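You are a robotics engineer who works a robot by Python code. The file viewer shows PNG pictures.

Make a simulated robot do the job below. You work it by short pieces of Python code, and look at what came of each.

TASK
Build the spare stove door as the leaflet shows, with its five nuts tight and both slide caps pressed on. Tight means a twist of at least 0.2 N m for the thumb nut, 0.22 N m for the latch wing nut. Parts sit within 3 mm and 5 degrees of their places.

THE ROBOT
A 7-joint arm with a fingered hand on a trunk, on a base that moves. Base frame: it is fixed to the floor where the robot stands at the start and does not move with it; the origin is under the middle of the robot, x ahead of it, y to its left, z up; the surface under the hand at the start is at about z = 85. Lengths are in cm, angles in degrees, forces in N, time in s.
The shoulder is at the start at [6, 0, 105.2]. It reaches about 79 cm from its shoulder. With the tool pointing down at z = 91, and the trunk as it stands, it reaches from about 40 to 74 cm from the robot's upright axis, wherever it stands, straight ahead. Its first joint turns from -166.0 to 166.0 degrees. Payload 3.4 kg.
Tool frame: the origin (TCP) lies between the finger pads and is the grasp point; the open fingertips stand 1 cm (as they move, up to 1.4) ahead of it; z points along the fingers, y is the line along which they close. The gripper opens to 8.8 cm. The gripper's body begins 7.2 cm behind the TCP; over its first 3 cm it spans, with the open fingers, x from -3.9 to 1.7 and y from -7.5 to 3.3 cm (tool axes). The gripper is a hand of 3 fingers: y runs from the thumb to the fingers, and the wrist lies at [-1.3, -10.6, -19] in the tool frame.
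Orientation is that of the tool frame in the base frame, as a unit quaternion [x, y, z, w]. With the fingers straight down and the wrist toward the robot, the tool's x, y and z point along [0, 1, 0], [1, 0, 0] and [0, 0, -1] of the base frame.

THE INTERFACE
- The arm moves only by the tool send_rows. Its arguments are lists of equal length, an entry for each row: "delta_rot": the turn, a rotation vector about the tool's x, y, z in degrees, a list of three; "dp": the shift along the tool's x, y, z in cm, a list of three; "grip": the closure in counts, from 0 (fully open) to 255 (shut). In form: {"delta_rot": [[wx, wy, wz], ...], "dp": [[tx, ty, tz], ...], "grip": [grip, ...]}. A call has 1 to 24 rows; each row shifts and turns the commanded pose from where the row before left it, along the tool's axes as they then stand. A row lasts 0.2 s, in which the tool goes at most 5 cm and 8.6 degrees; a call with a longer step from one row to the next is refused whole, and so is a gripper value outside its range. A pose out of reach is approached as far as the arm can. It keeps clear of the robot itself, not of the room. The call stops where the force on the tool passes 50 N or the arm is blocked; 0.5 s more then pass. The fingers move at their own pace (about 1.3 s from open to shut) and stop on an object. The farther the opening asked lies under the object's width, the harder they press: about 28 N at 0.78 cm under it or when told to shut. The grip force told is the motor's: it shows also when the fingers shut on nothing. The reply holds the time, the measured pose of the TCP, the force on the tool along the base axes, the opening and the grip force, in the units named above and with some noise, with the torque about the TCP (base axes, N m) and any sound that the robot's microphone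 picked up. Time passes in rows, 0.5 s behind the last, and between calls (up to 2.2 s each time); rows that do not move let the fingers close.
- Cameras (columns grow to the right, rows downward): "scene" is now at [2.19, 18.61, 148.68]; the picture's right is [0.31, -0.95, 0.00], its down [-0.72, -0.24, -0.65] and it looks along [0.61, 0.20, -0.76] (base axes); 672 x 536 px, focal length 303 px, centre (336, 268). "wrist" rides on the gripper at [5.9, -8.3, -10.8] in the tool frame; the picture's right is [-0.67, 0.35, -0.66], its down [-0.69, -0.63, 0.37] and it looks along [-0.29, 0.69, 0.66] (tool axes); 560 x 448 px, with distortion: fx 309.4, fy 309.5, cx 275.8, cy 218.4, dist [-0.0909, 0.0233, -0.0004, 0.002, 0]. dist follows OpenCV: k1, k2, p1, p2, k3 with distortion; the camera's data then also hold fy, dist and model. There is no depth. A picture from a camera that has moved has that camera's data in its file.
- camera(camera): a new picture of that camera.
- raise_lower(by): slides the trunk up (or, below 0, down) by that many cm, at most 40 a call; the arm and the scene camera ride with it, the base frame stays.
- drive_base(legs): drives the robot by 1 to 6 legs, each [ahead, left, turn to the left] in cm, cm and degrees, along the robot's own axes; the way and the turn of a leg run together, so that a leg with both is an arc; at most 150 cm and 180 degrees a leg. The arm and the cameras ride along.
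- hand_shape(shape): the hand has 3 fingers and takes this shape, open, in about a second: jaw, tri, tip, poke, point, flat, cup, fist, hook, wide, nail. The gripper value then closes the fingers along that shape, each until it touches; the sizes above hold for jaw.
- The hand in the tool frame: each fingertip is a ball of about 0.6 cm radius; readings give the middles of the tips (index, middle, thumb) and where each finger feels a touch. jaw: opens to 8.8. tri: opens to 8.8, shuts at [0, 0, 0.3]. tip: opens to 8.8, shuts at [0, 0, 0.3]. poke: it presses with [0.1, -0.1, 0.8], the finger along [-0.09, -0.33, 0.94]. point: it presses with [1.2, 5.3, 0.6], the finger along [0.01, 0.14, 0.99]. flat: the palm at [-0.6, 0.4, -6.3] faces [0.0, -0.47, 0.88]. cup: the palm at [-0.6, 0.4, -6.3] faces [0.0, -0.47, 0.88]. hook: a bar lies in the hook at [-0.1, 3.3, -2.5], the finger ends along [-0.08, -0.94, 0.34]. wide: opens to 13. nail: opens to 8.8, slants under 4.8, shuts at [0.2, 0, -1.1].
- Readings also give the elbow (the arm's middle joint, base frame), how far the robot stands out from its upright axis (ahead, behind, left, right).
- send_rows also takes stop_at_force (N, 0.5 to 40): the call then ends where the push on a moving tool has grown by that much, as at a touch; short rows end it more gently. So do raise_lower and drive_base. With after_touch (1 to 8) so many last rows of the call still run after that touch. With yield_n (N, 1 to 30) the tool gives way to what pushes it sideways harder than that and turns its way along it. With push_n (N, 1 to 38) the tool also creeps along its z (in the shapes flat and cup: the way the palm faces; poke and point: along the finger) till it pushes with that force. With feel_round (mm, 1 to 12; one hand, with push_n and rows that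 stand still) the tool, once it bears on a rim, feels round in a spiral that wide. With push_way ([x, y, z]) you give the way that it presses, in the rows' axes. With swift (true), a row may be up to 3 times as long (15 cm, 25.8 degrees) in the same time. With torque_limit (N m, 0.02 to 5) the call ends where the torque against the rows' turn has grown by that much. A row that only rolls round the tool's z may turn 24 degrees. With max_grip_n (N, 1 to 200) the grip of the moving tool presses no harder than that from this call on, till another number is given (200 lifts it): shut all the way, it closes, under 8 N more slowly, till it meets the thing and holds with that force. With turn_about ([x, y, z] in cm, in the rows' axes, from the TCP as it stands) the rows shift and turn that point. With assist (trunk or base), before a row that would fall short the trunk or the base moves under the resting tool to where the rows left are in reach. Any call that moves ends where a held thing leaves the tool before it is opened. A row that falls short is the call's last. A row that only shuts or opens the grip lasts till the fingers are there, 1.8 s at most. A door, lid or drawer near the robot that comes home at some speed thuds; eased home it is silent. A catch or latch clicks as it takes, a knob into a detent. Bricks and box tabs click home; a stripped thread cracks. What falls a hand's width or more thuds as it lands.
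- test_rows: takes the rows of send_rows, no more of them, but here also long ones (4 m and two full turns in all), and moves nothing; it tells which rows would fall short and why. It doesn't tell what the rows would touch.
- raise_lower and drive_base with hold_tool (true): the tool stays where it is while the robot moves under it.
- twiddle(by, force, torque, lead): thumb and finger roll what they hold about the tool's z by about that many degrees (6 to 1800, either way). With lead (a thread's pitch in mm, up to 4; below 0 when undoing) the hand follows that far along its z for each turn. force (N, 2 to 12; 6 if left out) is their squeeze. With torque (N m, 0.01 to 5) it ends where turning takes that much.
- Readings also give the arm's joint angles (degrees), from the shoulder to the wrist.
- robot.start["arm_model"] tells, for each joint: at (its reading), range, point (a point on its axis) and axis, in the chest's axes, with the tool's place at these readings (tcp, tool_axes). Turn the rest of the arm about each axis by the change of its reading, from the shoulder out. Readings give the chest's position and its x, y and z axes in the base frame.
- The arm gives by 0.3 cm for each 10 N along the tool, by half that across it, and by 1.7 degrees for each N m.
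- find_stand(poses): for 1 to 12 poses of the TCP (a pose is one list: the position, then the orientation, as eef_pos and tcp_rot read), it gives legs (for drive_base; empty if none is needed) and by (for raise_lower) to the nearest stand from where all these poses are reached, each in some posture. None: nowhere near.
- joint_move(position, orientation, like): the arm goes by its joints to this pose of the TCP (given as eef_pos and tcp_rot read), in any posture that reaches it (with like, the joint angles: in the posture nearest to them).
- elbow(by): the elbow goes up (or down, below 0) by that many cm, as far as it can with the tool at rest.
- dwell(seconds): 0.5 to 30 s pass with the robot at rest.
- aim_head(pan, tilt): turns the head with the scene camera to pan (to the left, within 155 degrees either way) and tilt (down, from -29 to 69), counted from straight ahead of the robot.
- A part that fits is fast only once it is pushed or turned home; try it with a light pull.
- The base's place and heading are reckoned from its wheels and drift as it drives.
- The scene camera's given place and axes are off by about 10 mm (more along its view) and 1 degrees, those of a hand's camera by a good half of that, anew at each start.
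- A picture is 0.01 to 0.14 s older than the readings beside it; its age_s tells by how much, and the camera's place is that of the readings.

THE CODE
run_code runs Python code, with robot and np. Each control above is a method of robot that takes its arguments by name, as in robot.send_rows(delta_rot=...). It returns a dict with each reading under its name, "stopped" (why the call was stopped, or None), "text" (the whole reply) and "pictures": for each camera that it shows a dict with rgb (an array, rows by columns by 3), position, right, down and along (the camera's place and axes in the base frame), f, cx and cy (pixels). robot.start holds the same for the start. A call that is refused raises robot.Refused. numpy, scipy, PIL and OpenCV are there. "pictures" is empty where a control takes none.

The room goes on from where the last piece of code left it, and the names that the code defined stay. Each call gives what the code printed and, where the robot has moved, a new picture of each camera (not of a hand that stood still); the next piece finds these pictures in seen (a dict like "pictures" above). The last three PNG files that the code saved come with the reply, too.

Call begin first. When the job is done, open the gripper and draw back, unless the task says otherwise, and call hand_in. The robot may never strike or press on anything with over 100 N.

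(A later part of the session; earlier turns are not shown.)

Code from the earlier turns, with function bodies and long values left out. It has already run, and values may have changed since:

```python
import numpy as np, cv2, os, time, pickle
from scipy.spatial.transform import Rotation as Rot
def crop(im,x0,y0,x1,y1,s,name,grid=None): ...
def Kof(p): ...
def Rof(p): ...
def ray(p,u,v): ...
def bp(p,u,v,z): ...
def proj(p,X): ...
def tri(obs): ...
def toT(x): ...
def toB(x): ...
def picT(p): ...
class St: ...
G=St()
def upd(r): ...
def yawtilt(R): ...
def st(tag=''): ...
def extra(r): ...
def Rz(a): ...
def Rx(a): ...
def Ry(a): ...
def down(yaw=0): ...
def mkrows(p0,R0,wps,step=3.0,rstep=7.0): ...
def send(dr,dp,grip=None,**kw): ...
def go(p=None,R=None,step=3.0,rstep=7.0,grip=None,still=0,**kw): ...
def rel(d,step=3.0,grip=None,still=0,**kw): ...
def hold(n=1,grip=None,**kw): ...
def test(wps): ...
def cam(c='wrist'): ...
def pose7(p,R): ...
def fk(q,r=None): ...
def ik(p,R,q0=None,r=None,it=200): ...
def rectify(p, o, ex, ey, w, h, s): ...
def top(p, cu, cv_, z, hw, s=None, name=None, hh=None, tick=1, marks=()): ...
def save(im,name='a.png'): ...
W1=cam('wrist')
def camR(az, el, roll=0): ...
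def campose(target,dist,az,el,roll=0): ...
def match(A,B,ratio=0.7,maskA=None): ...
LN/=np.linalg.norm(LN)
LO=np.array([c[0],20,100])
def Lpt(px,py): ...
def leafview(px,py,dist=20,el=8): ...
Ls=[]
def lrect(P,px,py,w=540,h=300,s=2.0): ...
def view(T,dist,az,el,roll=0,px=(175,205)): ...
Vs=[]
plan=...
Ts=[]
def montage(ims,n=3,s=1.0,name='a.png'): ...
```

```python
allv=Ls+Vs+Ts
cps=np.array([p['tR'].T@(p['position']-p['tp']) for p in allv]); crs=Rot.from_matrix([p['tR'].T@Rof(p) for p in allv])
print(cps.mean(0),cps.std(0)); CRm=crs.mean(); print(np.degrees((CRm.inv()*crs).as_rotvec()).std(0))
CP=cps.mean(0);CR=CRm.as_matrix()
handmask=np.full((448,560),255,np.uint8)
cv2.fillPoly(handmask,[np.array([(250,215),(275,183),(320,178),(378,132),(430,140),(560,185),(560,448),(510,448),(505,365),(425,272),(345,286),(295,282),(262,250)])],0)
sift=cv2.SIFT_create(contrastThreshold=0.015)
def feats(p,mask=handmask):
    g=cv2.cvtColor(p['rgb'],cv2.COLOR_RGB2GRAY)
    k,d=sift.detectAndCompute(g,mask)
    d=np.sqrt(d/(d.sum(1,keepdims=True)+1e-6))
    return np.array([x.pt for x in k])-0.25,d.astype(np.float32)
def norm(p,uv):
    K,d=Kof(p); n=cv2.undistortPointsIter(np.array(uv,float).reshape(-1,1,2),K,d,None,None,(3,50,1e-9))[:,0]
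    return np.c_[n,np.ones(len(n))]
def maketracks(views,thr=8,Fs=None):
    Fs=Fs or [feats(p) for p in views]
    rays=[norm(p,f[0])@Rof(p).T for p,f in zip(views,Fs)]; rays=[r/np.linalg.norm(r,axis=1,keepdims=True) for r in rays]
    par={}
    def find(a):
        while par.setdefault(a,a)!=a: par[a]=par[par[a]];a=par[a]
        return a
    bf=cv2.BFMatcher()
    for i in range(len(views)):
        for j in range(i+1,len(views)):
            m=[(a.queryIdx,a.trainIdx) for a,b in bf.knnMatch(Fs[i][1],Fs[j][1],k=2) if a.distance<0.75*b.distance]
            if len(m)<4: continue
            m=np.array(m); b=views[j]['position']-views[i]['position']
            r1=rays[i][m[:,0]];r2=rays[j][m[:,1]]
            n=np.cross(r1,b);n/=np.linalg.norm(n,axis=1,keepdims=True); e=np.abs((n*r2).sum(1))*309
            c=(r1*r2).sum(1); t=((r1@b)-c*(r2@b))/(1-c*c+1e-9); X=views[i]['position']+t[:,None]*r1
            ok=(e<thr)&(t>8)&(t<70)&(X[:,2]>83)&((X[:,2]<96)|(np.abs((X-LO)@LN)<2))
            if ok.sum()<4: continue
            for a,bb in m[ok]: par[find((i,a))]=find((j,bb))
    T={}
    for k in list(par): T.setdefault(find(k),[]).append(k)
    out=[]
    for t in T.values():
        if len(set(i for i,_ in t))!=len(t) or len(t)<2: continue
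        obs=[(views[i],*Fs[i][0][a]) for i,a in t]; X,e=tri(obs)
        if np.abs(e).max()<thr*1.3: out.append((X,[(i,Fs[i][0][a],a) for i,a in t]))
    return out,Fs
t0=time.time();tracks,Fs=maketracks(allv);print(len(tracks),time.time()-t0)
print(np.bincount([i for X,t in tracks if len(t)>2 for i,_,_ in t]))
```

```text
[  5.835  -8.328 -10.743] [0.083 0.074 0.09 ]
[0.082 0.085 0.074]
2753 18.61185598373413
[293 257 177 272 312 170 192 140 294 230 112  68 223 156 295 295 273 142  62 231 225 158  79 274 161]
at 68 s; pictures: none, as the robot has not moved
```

```python
A=[];B=[];C=[];D=[];Q=[]
for i in range(12):
    r=robot.camera(camera='wrist'); A.append(r['pictures']['wrist']['position']);D.append(Rof(r['pictures']['wrist']))
    if i==0: print(r.keys(), r['text'])
for i in range(10):
    r=robot.dwell(seconds=0.5); B.append(r['eef_pos']);C.append(r['tcp_rot']);Q.append(r['joint angles'])
print(np.array(A).std(0),np.array(B).std(0),np.array(C).std(0),np.array(Q).std(0)); print(np.array(A)[:4],np.array(B)[:4]); D=Rot.from_matrix(D);print(np.degrees((D.mean().inv()*D).as_rotvec()).std(0))
print(r['text'],r['pictures'].keys())
r=hold(1);print(r['pictures'].keys(),r['pictures']['wrist']['position'] if r['pictures'] else 0,r['eef_pos'])
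```

```text
dict_keys(['stopped', 'text', 'taken', 'pictures']) taken
[0. 0. 0.] [0. 0. 0.] [0. 0. 0. 0.] [0. 0. 0. 0. 0. 0. 0.]
[[ 43.     9.97 114.35]
 [ 43.     9.97 114.35]
 [ 43.     9.97 114.35]
 [ 43.     9.97 114.35]] [[ 53.01   7.57 103.64]
 [ 53.01   7.57 103.64]
 [ 53.01   7.57 103.64]
 [ 53.01   7.57 103.64]]
[0. 0. 0.]
clock: 72.9
eef_pos: [53.01, 7.57, 103.64]
tcp_rot: [0.406, 0.899, -0.148, 0.064]
ft_force: [-0.2, 0.8, 0.8]
mean force: [-0.47, 0.19, 0.03]
torque: [0.02, -0.02, 0.01]
finger_gap: 8.03
finger_force: 0.1
shape: fist
fingertips: [[0.49, -0.38, -4.9], [-0.8, -0.59, -4.73], [1.67, 1.39, -1.6]]
joint angles: [58.5, 13.8, 21.3, 93.5, 12.3, 50.5, -69.1]
elbow: [16.2, 14.35, 129.66]
trunk travel left (down, up): [-52.5, 6.5]
robot x, y, heading: [2.62, 16.77, 21.4]
stands out: [48.4, 26.1, 27.7, 31.1]
chest position: [2.72, 16.66, 105.18]
chest axes: [[0.9302, 0.3671, 0.0004], [-0.3671, 0.9302, -0.0001], [-0.0004, 0.0, 1.0]]
head pan, tilt: [-4.9, 45.0] dict_keys([])
dict_keys([]) 0 [53.01, 7.57, 103.64]
at 73 s; pictures: scene, wrist
```

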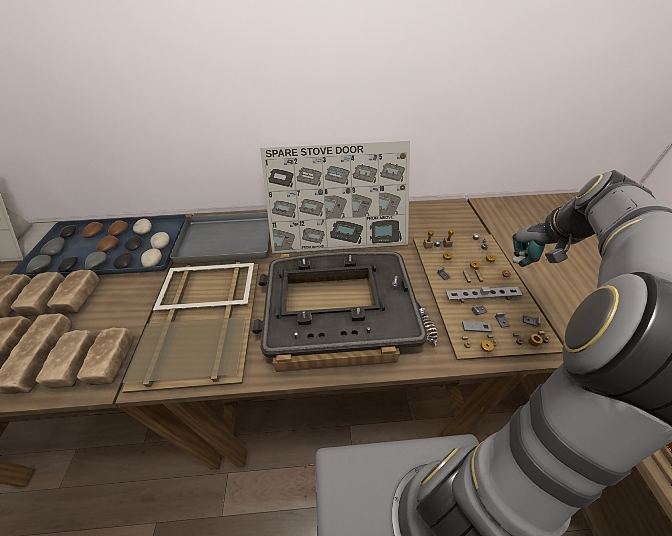

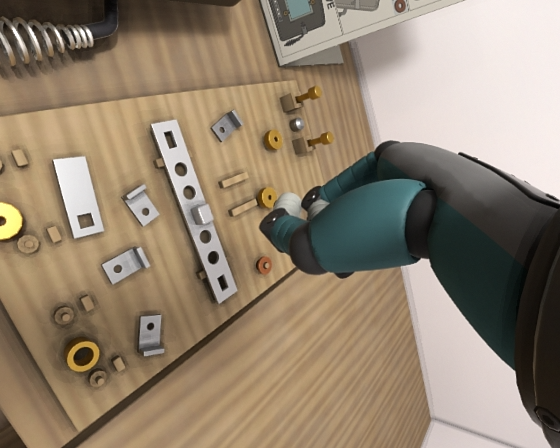

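```python
def rest(t=0.5): return upd(robot.dwell(seconds=t))
for d in [(2,0,0),(0,2,0),(0,0,2),(-2,-2,-2)]:
    t=G.p+d; rel(d); a=G.p-t; p1=cam(); c1=p1['tR'].T@(p1['position']-p1['tp'])
    rest(); b=G.p-t; p2=cam(); c2=p2['tR'].T@(p2['position']-p2['tp'])
    rest(); c=G.p-t;p3=cam()
    s12=cv2.phaseCorrelate(cv2.cvtColor(p1['rgb'],7)[:,:250].astype(float),cv2.cvtColor(p2['rgb'],7)[:,:250].astype(float))[0]
    print(a,b,c,'|',c1,c2,p2['position']-p1['position'],p3['position']-p2['position'],np.round(s12,2),p1['age_s'], fk(G.q)[0]-G.p)
```

```text
[ 0.078 -0.009  0.3  ] [0.089 0.019 0.31 ] [0.089 0.019 0.31 ] | [  5.87   -8.244 -10.692] [  5.881  -8.247 -10.673] [ 0.002  0.032 -0.01 ] [-0.004 -0.009  0.   ] [-0.15  0.42] 0.016 [ 0.133 -0.069 -0.134]
[-0.089  0.128 -0.22 ] [-0.074  0.112 -0.18 ] [-0.074  0.112 -0.18 ] | [  5.886  -8.218 -10.87 ] [  5.901  -8.231 -10.85 ] [ 0.011 -0.026  0.04 ] [0. 0. 0.] [-0.29 -0.01] 0.04 [ 0.206 -0.109  0.06 ]
[ 0.098 -0.05   0.11 ] [ 0.115 -0.036  0.1  ] [ 0.115 -0.036  0.1  ] | [  5.865  -8.515 -10.766] [  5.865  -8.515 -10.766] [ 0.017  0.015 -0.01 ] [0. 0. 0.] [-0.13  0.35] 0.033 [ 0.088 -0.132 -0.038]
[-0.049 -0.268 -0.13 ] [-0.034 -0.231 -0.11 ] [-0.034 -0.231 -0.11 ] | [  5.935  -8.279 -10.71 ] [  5.929  -8.272 -10.71 ] [0.024 0.033 0.02 ] [0.004 0.009 0.01 ] [0.01 0.27] 0.041 [ 0.148 -0.08  -0.049]
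at 80 s; pictures: scene, wrist
```

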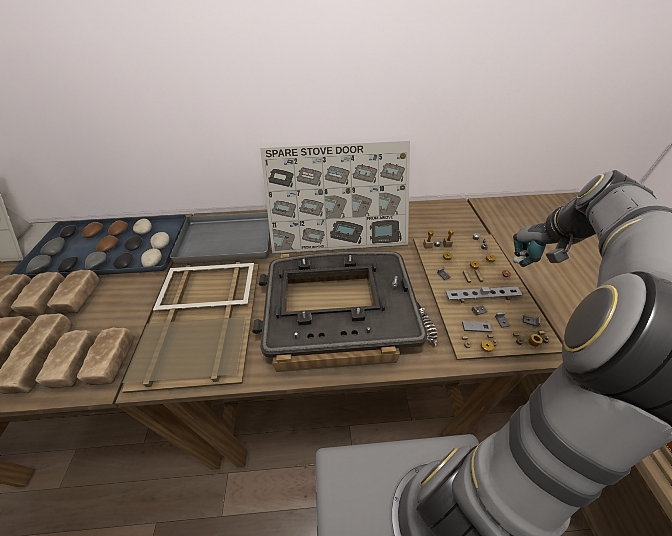

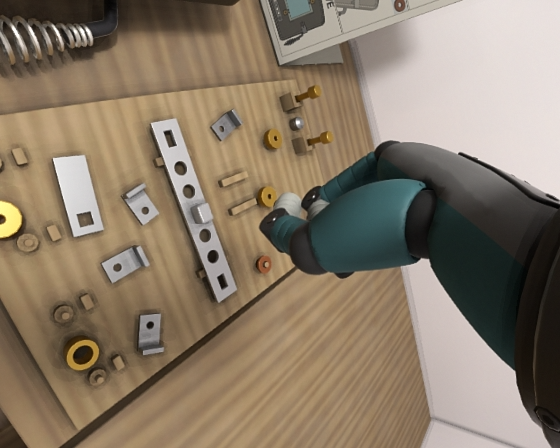

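```python
from scipy.optimize import least_squares
from scipy.sparse import lil_matrix, coo_matrix, csr_matrix
import scipy.sparse as sp, scipy.sparse.linalg as spl
K_,D_=Kof(allv[0])
def pj(c):
    x=c[:,0]/c[:,2]; y=c[:,1]/c[:,2]; r2=x*x+y*y; d=D_
    k=1+d[0]*r2+d[1]*r2*r2
    return np.stack([K_[0,0]*(x*k+2*d[2]*x*y+d[3]*(r2+2*x*x))+K_[0,2],K_[1,1]*(y*k+d[2]*(r2+2*y*y)+2*d[3]*x*y)+K_[1,2]],1)
def BA(views,tracks,he0=np.zeros(6),sp_=0.06,sr=0.08,iters=14,fixhe=False,spx=0.4,verbose=True):
    n=len(views);m=len(tracks)
    vi=np.array([o[0] for X,t in tracks for o in t]);pi=np.array([k for k,(X,t) in enumerate(tracks) for o in t]);uv=np.array([o[1] for X,t in tracks for o in t])
    P0=np.array([v.get('pos0',v['position']) for v in views]);R0=np.array([v['R0'] if 'R0' in v else Rof(v) for v in views])
    he=he0.copy();dv=np.zeros((n,6));X=np.array([X for X,t in tracks])
    def poses(he,dv):
        R=Rot.from_rotvec(np.radians(dv[:,3:])).as_matrix()@R0@Rot.from_rotvec(np.radians(he[3:])).as_matrix()
        return P0+R0@he[:3]+dv[:,:3],R
    def res(he,dv,X):
        P,R=poses(he,dv); c=np.einsum('ni,nij->nj',X[pi]-P[vi],R[vi]); return pj(c)-uv
    N=len(vi)
    for it in range(iters):
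        r=res(he,dv,X); e=np.linalg.norm(r,axis=1); sc=max(0.6,6*0.6**it); w=1/np.sqrt(1+(e/sc)**2)/spx
        rows=[];cols=[];vals=[];h=1e-4
        def add(J,c):
            rows.append(np.arange(2*N));cols.append(np.repeat(c,2));vals.append((J*w[:,None]).ravel())
        for k in range(6):
            d=np.zeros(6);d[k]=h
            add((res(he+d,dv,X)-r)/h,np.full(N,k)); add((res(he,dv+d,X)-r)/h,6+6*vi+k)
        for k in range(3):
            d=np.zeros(3);d[k]=h; add((res(he,dv,X+d)-r)/h,6+6*n+3*pi+k)
        J=coo_matrix((np.concatenate(vals),(np.concatenate(rows),np.concatenate(cols))),shape=(2*N,6+6*n+3*m)).tocsr()
        pw=np.r_[np.full(6,1e8 if fixhe else 1.),np.tile([1/sp_**2]*3+[1/sr**2]*3,n),np.full(3*m,0.05)]
        x0=np.r_[he-he0,dv.ravel(),np.zeros(3*m)]
        H=(J.T@J+sp.diags(pw)).tocsc();g=J.T@(r*w[:,None]).ravel()+pw*x0
        k0=6+6*n;Hi=spl.splu(H[k0:,k0:].tocsc());B=H[k0:,:k0].toarray();HB=Hi.solve(B);Sx=H[:k0,:k0].toarray()-B.T@HB
        dc=-np.linalg.solve(Sx,g[:k0]-HB.T@g[k0:]);dx=-Hi.solve(g[k0:]+B@dc)
        he+=dc[:6];dv+=dc[6:].reshape(n,6);X+=dx.reshape(m,3)
    e=np.linalg.norm(res(he,dv,X),axis=1)
    if verbose: print('median px',np.median(e),'he',he,'+-',np.sqrt(np.diag(np.linalg.inv(Sx))[:6]),'dv std',dv.std(0))
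    return he,dv,X,poses(he,dv),e,pi
tr=[t for t in tracks if len(t[1])>=3]
t0=time.time();he,dv,X,(PP,RR),e,pi=BA(allv,tr);print(len(tr),time.time()-t0)
print(np.c_[dv,(cps-CP)])
```

```text
median px 0.19222377162151152 he [-0.348  0.694 -0.886  0.023  0.309 -0.198] +- [0.033 0.031 0.034 0.035 0.042 0.036] dv std [0.048 0.041 0.054 0.046 0.047 0.053]
1247 2.2511677742004395
[[-0.095 -0.048  0.064  0.017  0.003  0.033 -0.009  0.053  0.034]
 [ 0.037 -0.019  0.076  0.05  -0.014  0.028  0.059 -0.04   0.201]
 [-0.043 -0.022  0.009 -0.031 -0.008 -0.07   0.11   0.01   0.112]
 [-0.016 -0.014 -0.081 -0.066  0.097  0.025 -0.024  0.054  0.004]
 [-0.014  0.084  0.025  0.069 -0.04   0.092 -0.242 -0.052  0.034]
 [ 0.026  0.012  0.062  0.047  0.018 -0.035 -0.03  -0.01   0.094]
 [-0.033  0.031 -0.07  -0.007 -0.012  0.032 -0.007  0.039  0.053]
 [ 0.101  0.031 -0.043  0.031  0.021  0.02  -0.026 -0.102 -0.028]
 [ 0.089  0.027 -0.013  0.046 -0.056  0.029  0.056 -0.128  0.038]
 [ 0.02   0.007  0.004 -0.05   0.021  0.134 -0.048 -0.038  0.004]
 [-0.038  0.03   0.103  0.04   0.003 -0.109  0.062  0.032  0.106]
 [ 0.039  0.011 -0.049 -0.021 -0.037 -0.021  0.056 -0.061 -0.063]
 [-0.004 -0.1   -0.049 -0.002  0.049 -0.093  0.12  -0.088  0.016]
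 [ 0.04  -0.035  0.002 -0.006 -0.006  0.003  0.072  0.06  -0.095]
 [ 0.015  0.056 -0.106 -0.04  -0.084  0.078 -0.051 -0.057 -0.18 ]
 [-0.09  -0.053  0.098 -0.057 -0.01  -0.01  -0.038  0.119  0.034]
 [-0.067  0.016  0.061  0.001  0.051  0.001 -0.152 -0.013  0.094]
 [-0.02   0.04   0.014 -0.029  0.022 -0.013  0.017 -0.031  0.043]
 [ 0.006 -0.018  0.002  0.04   0.03   0.03   0.062 -0.001 -0.114]
 [ 0.019  0.024 -0.034  0.088 -0.055 -0.062  0.116 -0.107 -0.018]
 [ 0.009  0.01  -0.003  0.008 -0.08  -0.012  0.034  0.044 -0.093]
 [-0.006 -0.015  0.006  0.031  0.057 -0.026 -0.131  0.01   0.   ]
 [ 0.016  0.046 -0.011  0.011 -0.016 -0.004 -0.005  0.1   -0.168]
 [-0.051 -0.05  -0.035 -0.081  0.104 -0.002  0.01   0.198  0.002]
 [ 0.059 -0.052 -0.031 -0.081 -0.031 -0.01  -0.01   0.008 -0.11 ]]
at 80 s; pictures: none, as the robot has not moved
```

```python
HE=he.copy()
CP0,CR0=CP.copy(),CR.copy()
CP=CP0+CR0@HE[:3]; CR=CR0@Rot.from_rotvec(np.radians(HE[3:])).as_matrix(); print(CP,CR.T)
def setpose(p,P,R):
    p.setdefault('pos0',p['position'].copy()); p.setdefault('R0',Rof(p))
    p['position']=np.array(P);p['right'],p['down'],p['along']=R.T
for v,P,R in zip(allv,PP,RR): setpose(v,P,R)
def toolcam(p):
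    q=dict(p);q['position']=CP;q['right'],q['down'],q['along']=CR.T;return q
tc=toolcam(W1); im=crop(W1,180,140,400,400,4,None).copy()
for t in W1['tips']:
    uv=proj(tc,t); d=np.linalg.norm(np.array(t)-CP); cv2.circle(im,(int((uv[0]-180+.5)*4),int((uv[1]-140+.5)*4)),int(0.6/d*309*4),(255,0,0),1)
save(im,'c.png')
MAPX=X.copy()
print('table-ish z hist',np.histogram(X[X[:,0]<80,2],bins=np.arange(84,97,0.25)))
top(Ts[11],55,-14,86,15,45,'a.png',hh=15); top(Ts[6],72,-14,86,15,45,'b.png',hh=13);
```

```text
[  5.845  -9.501 -10.846] [[-0.666  0.347 -0.66 ]
 [-0.688 -0.628  0.364]
 [-0.288  0.697  0.657]]
table-ish z hist (array([ 1,  0,  2,  4, 17, 11, 25, 62, 57, 56, 31, 25, 31, 13,  4,  2, 14,  3,  1,  0,  1,  1,  1,  0,  0,  3,  2,  2,  1,  4, 11,  4,  2,  3,  5,  2,  5,  0,
        2,  0,  0,  0,  1,  0,  0,  2,  0,  1,  0,  0,  0]), array([84.  , 84.25, 84.5 , 84.75, 85.  , 85.25, 85.5 , 85.75, 86.  , 86.25, 86.5 , 86.75, 87.  , 87.25, 87.5 , 87.75, 88.  , 88.25, 88.5 , 88.75, 89.  ,
       89.25, 89.5 , 89.75, 90.  , 90.25, 90.5 , 90.75, 91.  , 91.25, 91.5 , 91.75, 92.  , 92.25, 92.5 , 92.75, 93.  , 93.25, 93.5 , 93.75, 94.  , 94.25,
       94.5 , 94.75, 95.  , 95.25, 95.5 , 95.75, 96.  , 96.25, 96.5 , 96.75]))
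at 80 s; pictures: c.png, a.png, b.png
```

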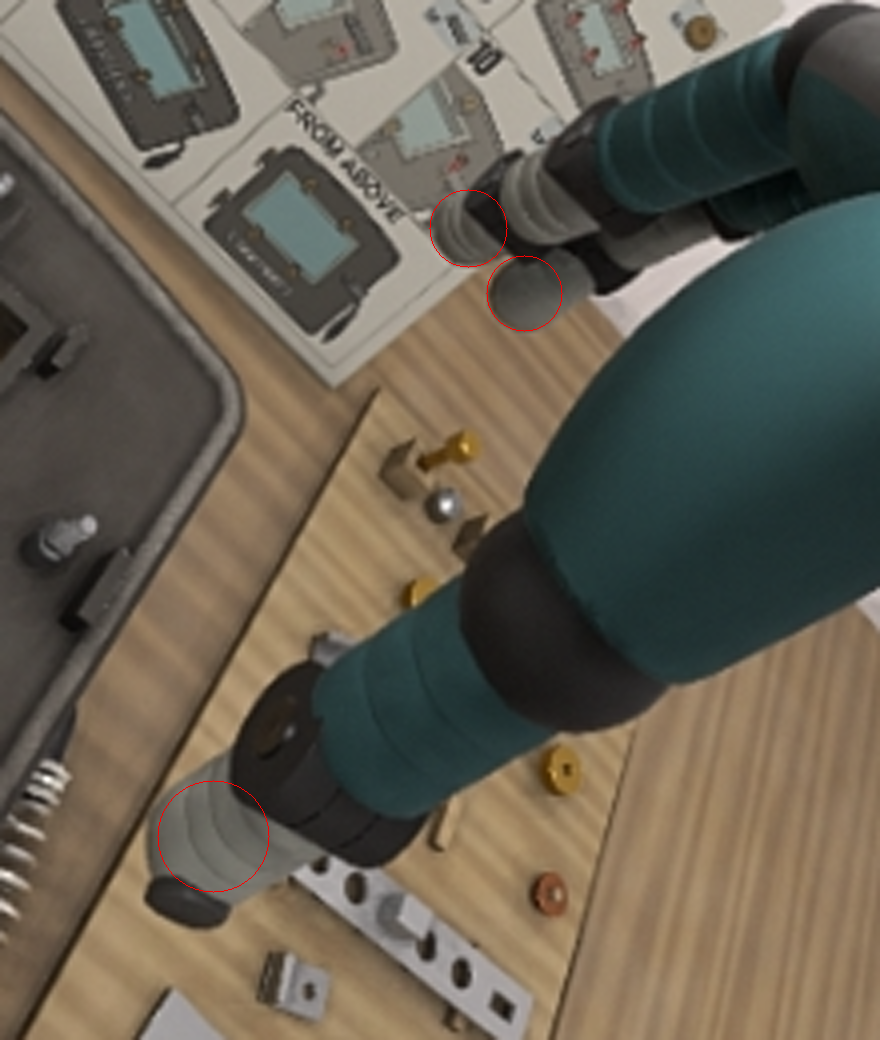

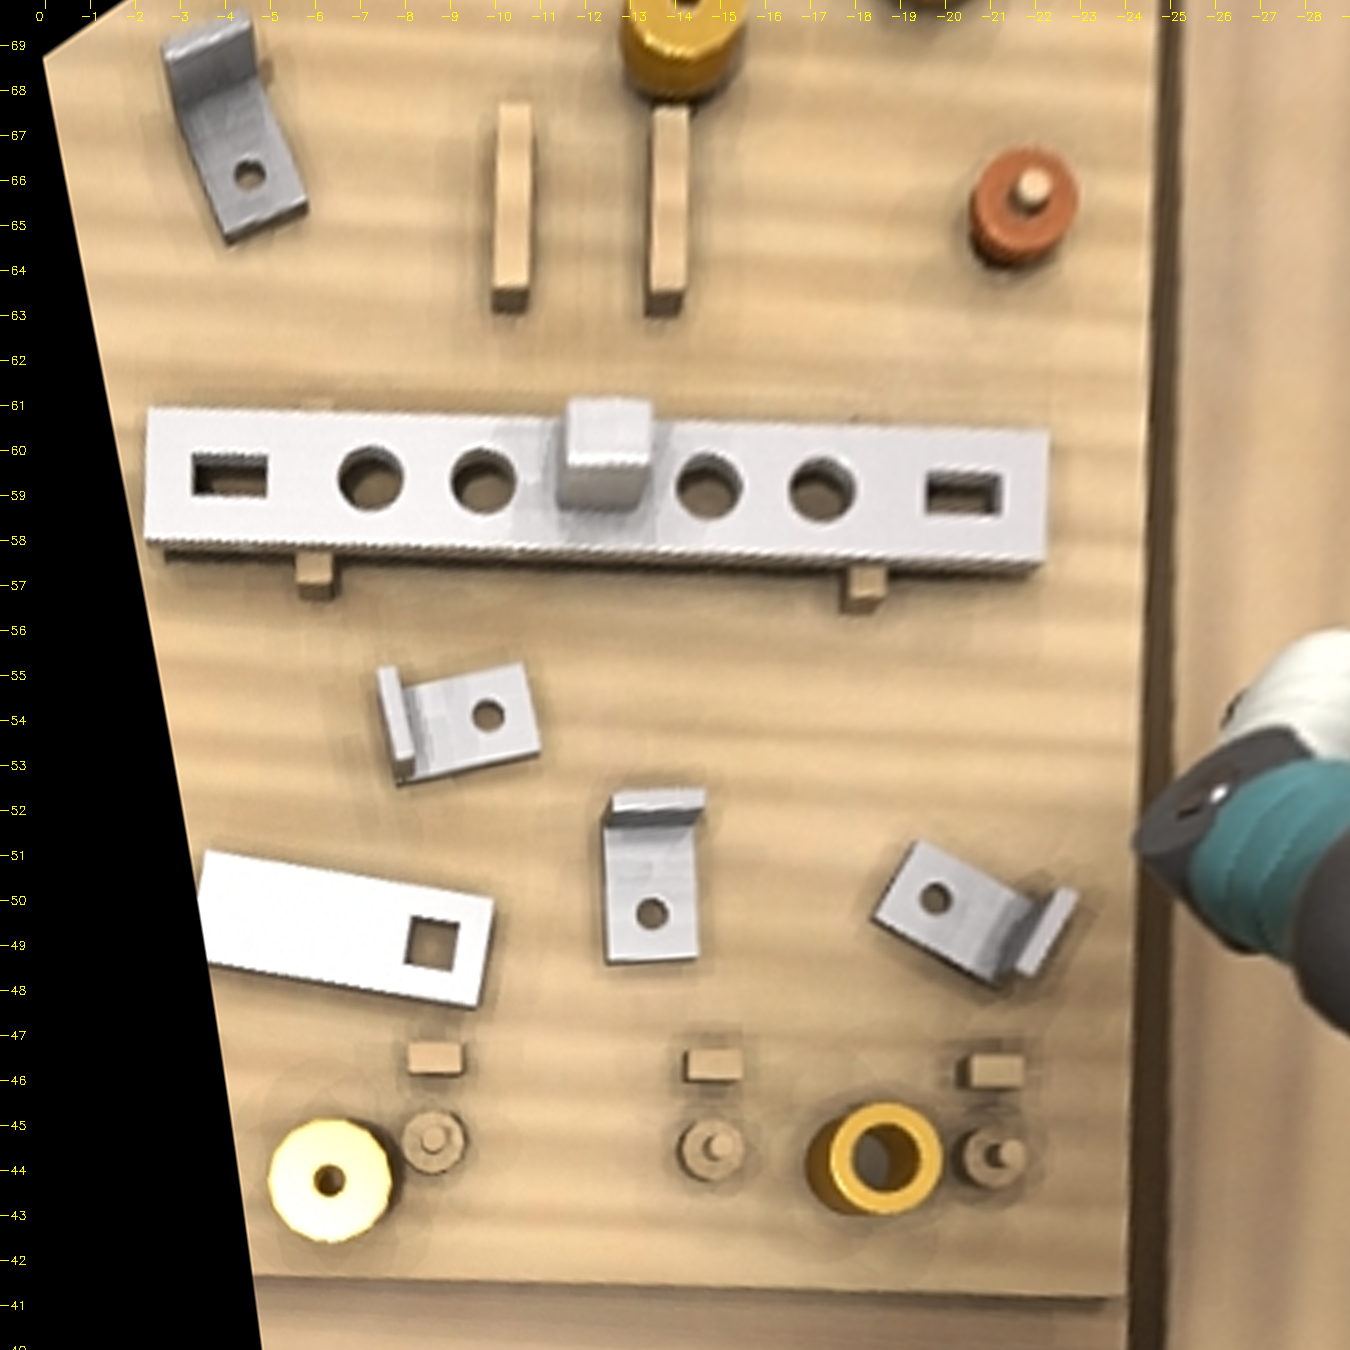

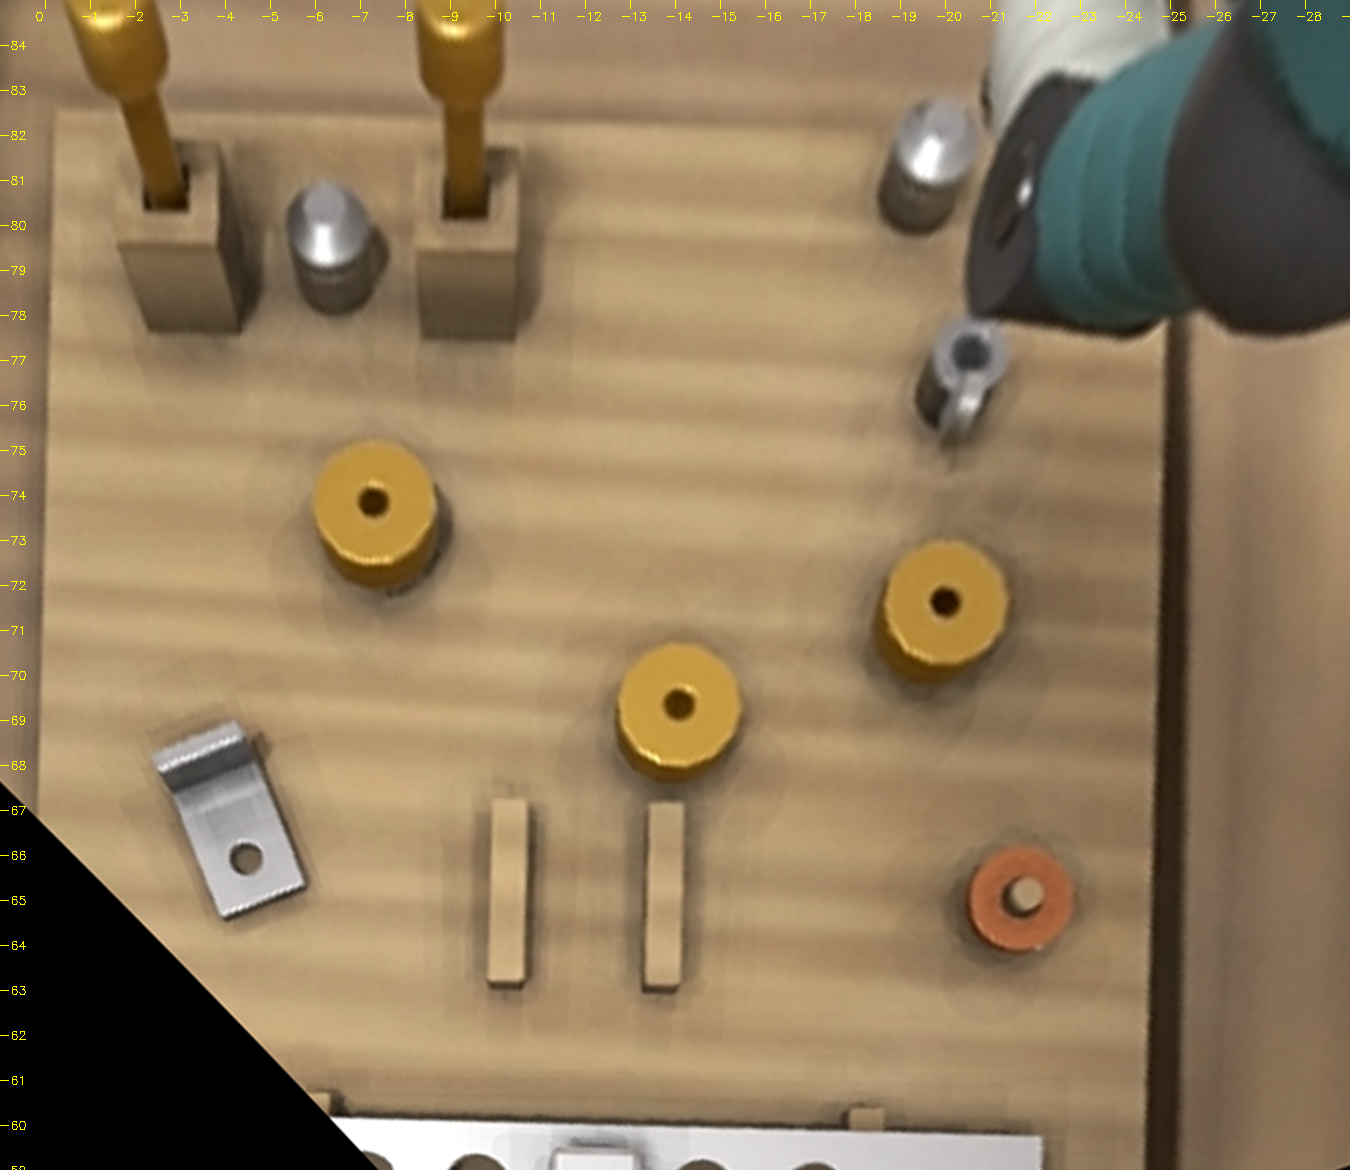

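```python
def visible(p,X,mask=handmask,m=10):
    c=(np.array(X)-p['position'])@Rof(p)
    if c[2]<3 or c[0]**2+c[1]**2>1.8*c[2]**2: return False
    u,v=proj(p,X)
    return m<u<560-m and m<v<448-m and mask[int(v),int(u)]>0
def gradim(p):
    if 'gm' not in p:
        g=cv2.GaussianBlur(p['rgb'].astype(np.float32),(0,0),0.7)
        gx=cv2.Sobel(g,cv2.CV_32F,1,0)/8;gy=cv2.Sobel(g,cv2.CV_32F,0,1)/8
        p['gx']=gx;p['gy']=gy;p['gm']=np.sqrt((gx**2+gy**2).sum(2))
    return p['gm']
def samp(im,uv):
    uv=np.asarray(uv,np.float32).reshape(-1,1,2)
    return cv2.remap(im,uv[...,0],uv[...,1],cv2.INTER_LINEAR)[:,0]
def edgescore(p,X,Tg):
    # gradient across the projected edge; X points, Tg tangents
    gradim(p); a=proj(p,X).reshape(-1,2); b=proj(p,X+0.01*Tg).reshape(-1,2); t=b-a; t/=np.linalg.norm(t,axis=1,keepdims=True)+1e-9
    g=samp(p['gx'],a)*(-t[:,1:2])+samp(p['gy'],a)*t[:,0:1]
    return np.sqrt(np.linalg.norm(g,axis=1)+1)
def circ(c,r,n=48,a0=0,a1=360):
    a=np.radians(np.linspace(a0,a1,n,endpoint=False)); return np.array(c)+r*np.c_[np.cos(a),np.sin(a),0*a],np.c_[-np.sin(a),np.cos(a),0*a]
def poly(pts,closed=True,ds=0.12):
    pts=np.array(pts,float);X=[];T=[]
    for i in range(len(pts)-(0 if closed else 1)):
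        a,b=pts[i],pts[(i+1)%len(pts)];L=np.linalg.norm(b-a);n=max(2,int(L/ds))
        X.append(a+(b-a)*((np.arange(n)+.5)/n)[:,None]);T.append(np.tile((b-a)/L,(n,1)))
    return np.vstack(X),np.vstack(T)
def rect(c,a,b,ang,n=14):
    R=Rz(ang);P=np.array(c)+np.array([[a,b,0],[-a,b,0],[-a,-b,0],[a,-b,0]])/2@R.T
    X=[];T=[];s=((np.arange(n)+.5)/n)[:,None]*0.9+0.05
    for i in range(4):
        d=P[(i+1)%4]-P[i];X.append(P[i]+d*s);T.append(np.tile(d/(np.linalg.norm(d)+1e-9),(n,1)))
    return np.vstack(X),np.vstack(T)
def cat(*ms): return np.vstack([m[0] for m in ms]),np.vstack([m[1] for m in ms])
def cem(f,x0,sig,it=14,n=60,seed=0):
    rng=np.random.default_rng(seed);m=np.array(x0,float);s=np.array(sig,float);C=np.diag(s**2+1e-14);best=(f(m),m.copy())
    for k in range(it):
        Z=rng.multivariate_normal(m,C,n,method='eigh');v=np.array([f(z) for z in Z]);o=np.argsort(-v)[:max(6,n//6)]
        if v[o[0]]>best[0]:best=(v[o[0]],Z[o[0]].copy())
        D=Z[o]-m;C=0.35*C+0.65*(D.T@D/len(o));m=Z[o].mean(0)
    from scipy.optimize import minimize
    act=s>0
    def g(y):
        x=best[1].copy();x[act]+=y*s[act];return -f(x)
    k=act.sum();r=minimize(g,np.zeros(k),method='Nelder-Mead',options=dict(initial_simplex=np.vstack([np.zeros(k),0.15*np.eye(k)]),xatol=0.01,fatol=1e-4,maxfev=500))
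    x=best[1].copy();x[act]+=r.x*s[act];return x,-r.fun
def fit(model,x0,sig,views,**kw):
    return cem(lambda x:np.mean([edgescore(p,*model(x)).mean() for p in views]),x0,sig,**kw)
def overlay(p,X,hw=None,S=300,name=None,col=(255,0,0)):
    uv=proj(p,X).reshape(-1,2);c=(uv.max(0)+uv.min(0))/2;hw=hw or max(18,(uv.max(0)-uv.min(0)).max()*0.8)
    s=S/(2*hw);M=np.array([[s,0,S/2-s*c[0]],[0,s,S/2-s*c[1]]]);im=cv2.warpAffine(p['rgb'],M,(S,S),flags=cv2.INTER_CUBIC)
    for q in uv@M[:,:2].T+M[:,2]: cv2.circle(im,(int(q[0]*16),int(q[1]*16)),14,col,-1,cv2.LINE_AA,4)
    if name: save(im,name)
    return im
def best_views(X,views,n=6):
    v=[p for p in views if visible(p,X,m=18) and all(visible(p,np.array(X)+d,m=2) for d in [(1.2,0,0),(-1.2,0,0),(0,1.2,0),(0,-1.2,0)])]
    return sorted(v,key=lambda p:np.linalg.norm(p['position']-X))[:n]
ims=[];PARTS={}
ring=lambda x: cat(circ(x[:3],x[3]),circ(x[:3],x[4],24))
for name,ref,(u,v),z,r1,r2 in [('nutA',Ts[6],(73.9,-7.3),86.7,1.3,0.3),('nutB',Ts[6],(69.4,-14.1),86.7,1.3,0.3),('nutC',Ts[6],(71.6,-20),86.7,1.3,0.3),('nutD',Ts[11],(43.8,-6.3),86.7,1.3,0.3),('bush',Ts[11],(44.25,-18.65),87,1.15,0.75),('washer',Ts[6],(65.05,-21.7),86.3,1.1,0.4)]:
    uv=proj(ref,[u,v,86]);X0=bp(ref,*uv,z);vs=best_views(X0,Vs+Ts)
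    x,s=fit(ring,[*X0,r1,r2],[.1,.1,.25,.04,.03],vs);print(name,x,round(s,2),len(vs));PARTS[name]=x
    ims+=[overlay(p,ring(x)[0],S=240) for p in (vs+vs)[:6]]
montage(ims,6)
```

```text
nutA [72.866 -7.481 87.297  1.28   0.293] 6.54 6
nutB [ 68.571 -13.905  87.366   1.271   0.301] 6.73 6
nutC [ 70.736 -19.512  87.338   1.277   0.286] 6.58 6
nutD [43.67  -6.408 87.318  1.267  0.32 ] 7.99 4
bush [ 44.109 -18.012  87.552   1.13    0.721] 8.06 6
washer [ 64.679 -21.294  86.928   1.091   0.456] 4.92 6
at 80 s; pictures: a.png
```

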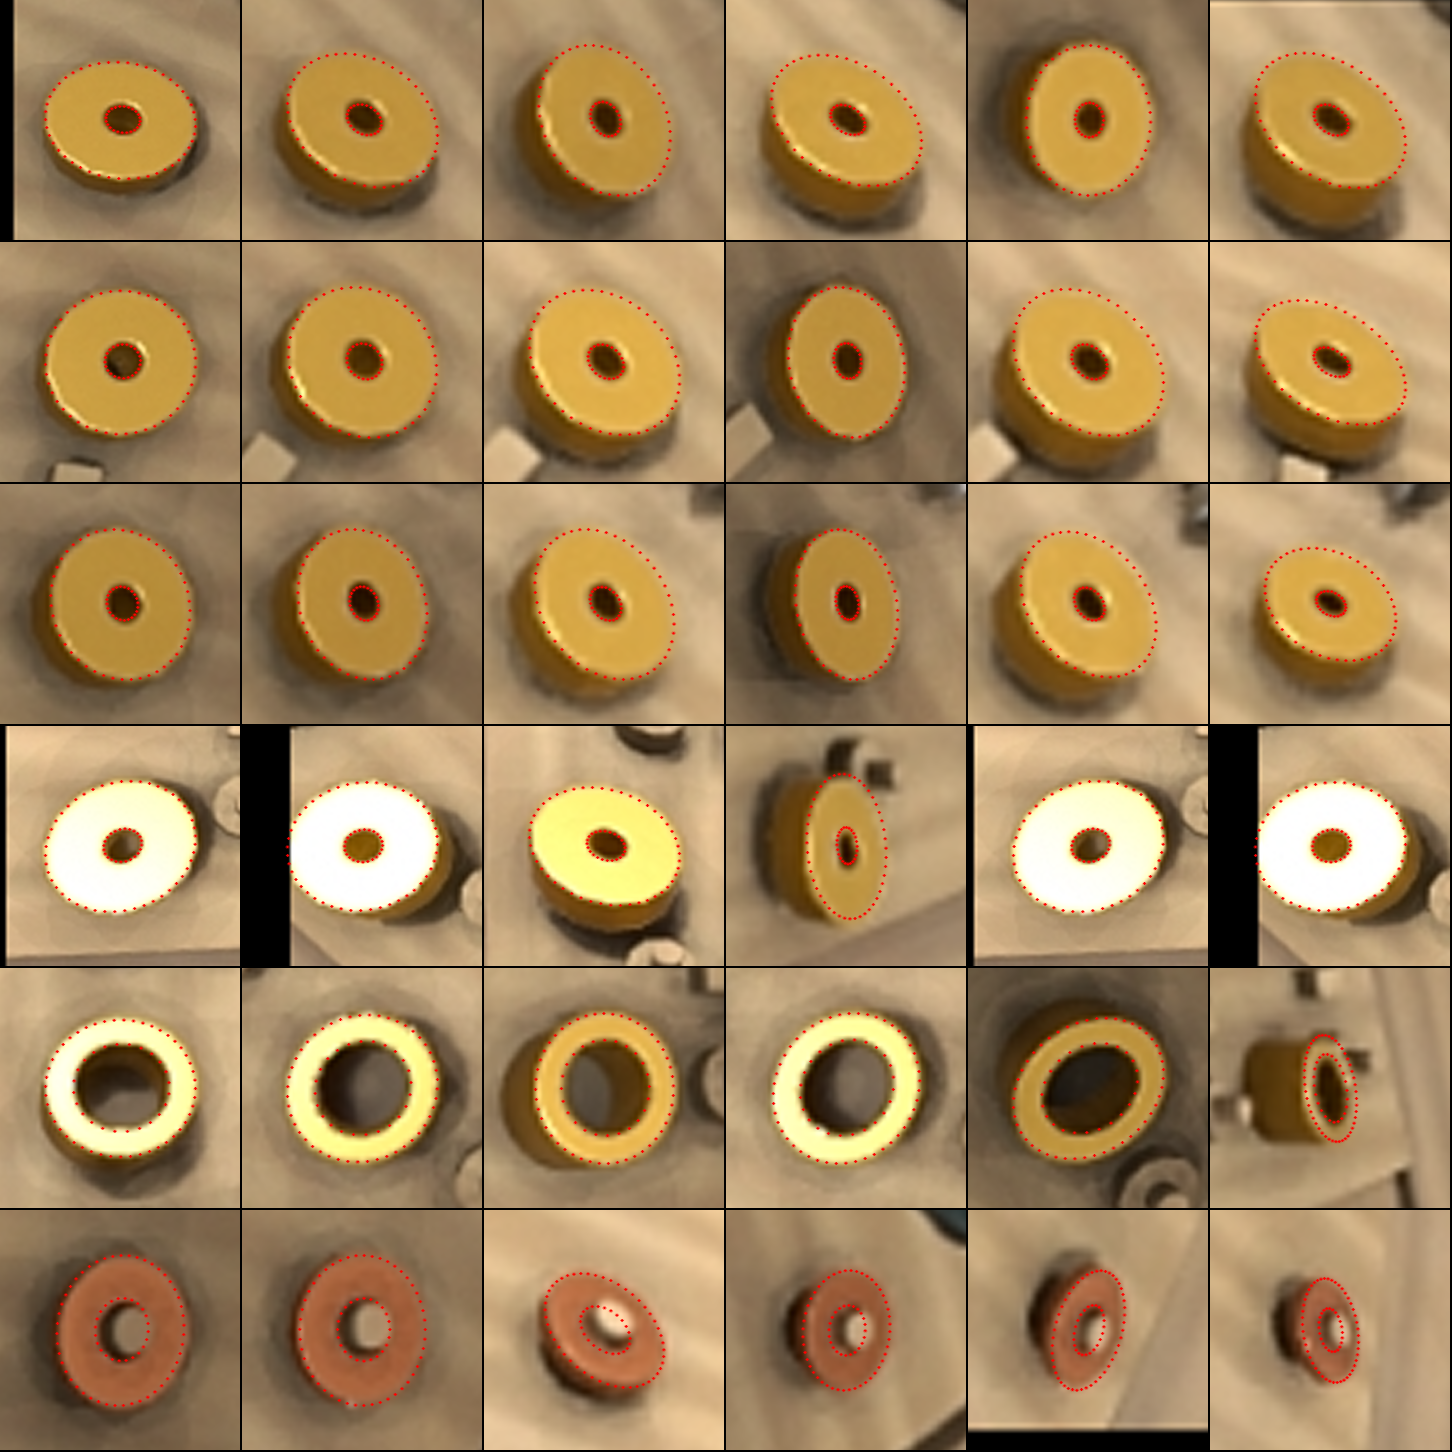

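```python
DV=Vs+Ts[:6]
top(Vs[2],60,24,91.5,21,36,'a.png',hh=17,tick=1);top(Ts[0],60,24,91.5,21,36,'b.png',hh=17,tick=1);
# rough triangulations
for n,obs in dict(studNR=[(Vs[0],67,265.5),(Vs[2],149,207.5),(Ts[0],115,219),(Ts[1],78,291.5)],studFR=[(Vs[0],256,181),(Vs[1],130,72)],pegR=[(Vs[0],24.5,318),(Vs[2],89.5,233),(Ts[0],44,215)],spin=[(Vs[0],230,328.5),(Vs[1],102,241),(Vs[2],256,349)],winNRi=[(Vs[0],129,304),(Vs[2],177,274)],winNLi=[(Vs[0],19,81.5),(Vs[2],192.5,49.5)],winFLi=[(Vs[0],151,57),(Vs[2],304,77)],winFRi=[(Vs[0],247,239),(Vs[1],138.5,146)]).items():
    print(n,tri(obs))
```

```text
studNR (array([51.189, 22.131, 94.642]), [array([-0.4,  0.3]), array([-0.6,  0.2]), array([0.3, 0.3]), array([ 0. , -0.9])])
studFR (array([67.999, 21.905, 94.656]), [array([-0.1,  0.1]), array([ 0.1, -0.1])])
pegR (array([47.172, 20.393, 92.621]), [array([ 0.4, -0.4]), array([-0.3,  0.7]), array([ 0.2, -0.7])])
spin (array([58.97 , 12.038, 95.222]), [array([-0.3,  0.4]), array([ 0.3, -0.8]), array([-0.1,  0.3])])
winNRi (array([53.61 , 17.608, 91.571]), [array([0.2, 0.1]), array([-0.1, -0.1])])
winNLi (array([53.875, 38.533, 92.111]), [array([0.1, 0. ]), array([-0., -0.])])
winFLi (array([65.445, 37.961, 92.724]), [array([-0.1, -0.1]), array([0.1, 0.1])])
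winFRi (array([65.595, 17.509, 91.772]), [array([ 0., -0.]), array([-0.,  0.])])
at 80 s; pictures: a.png, b.png
```

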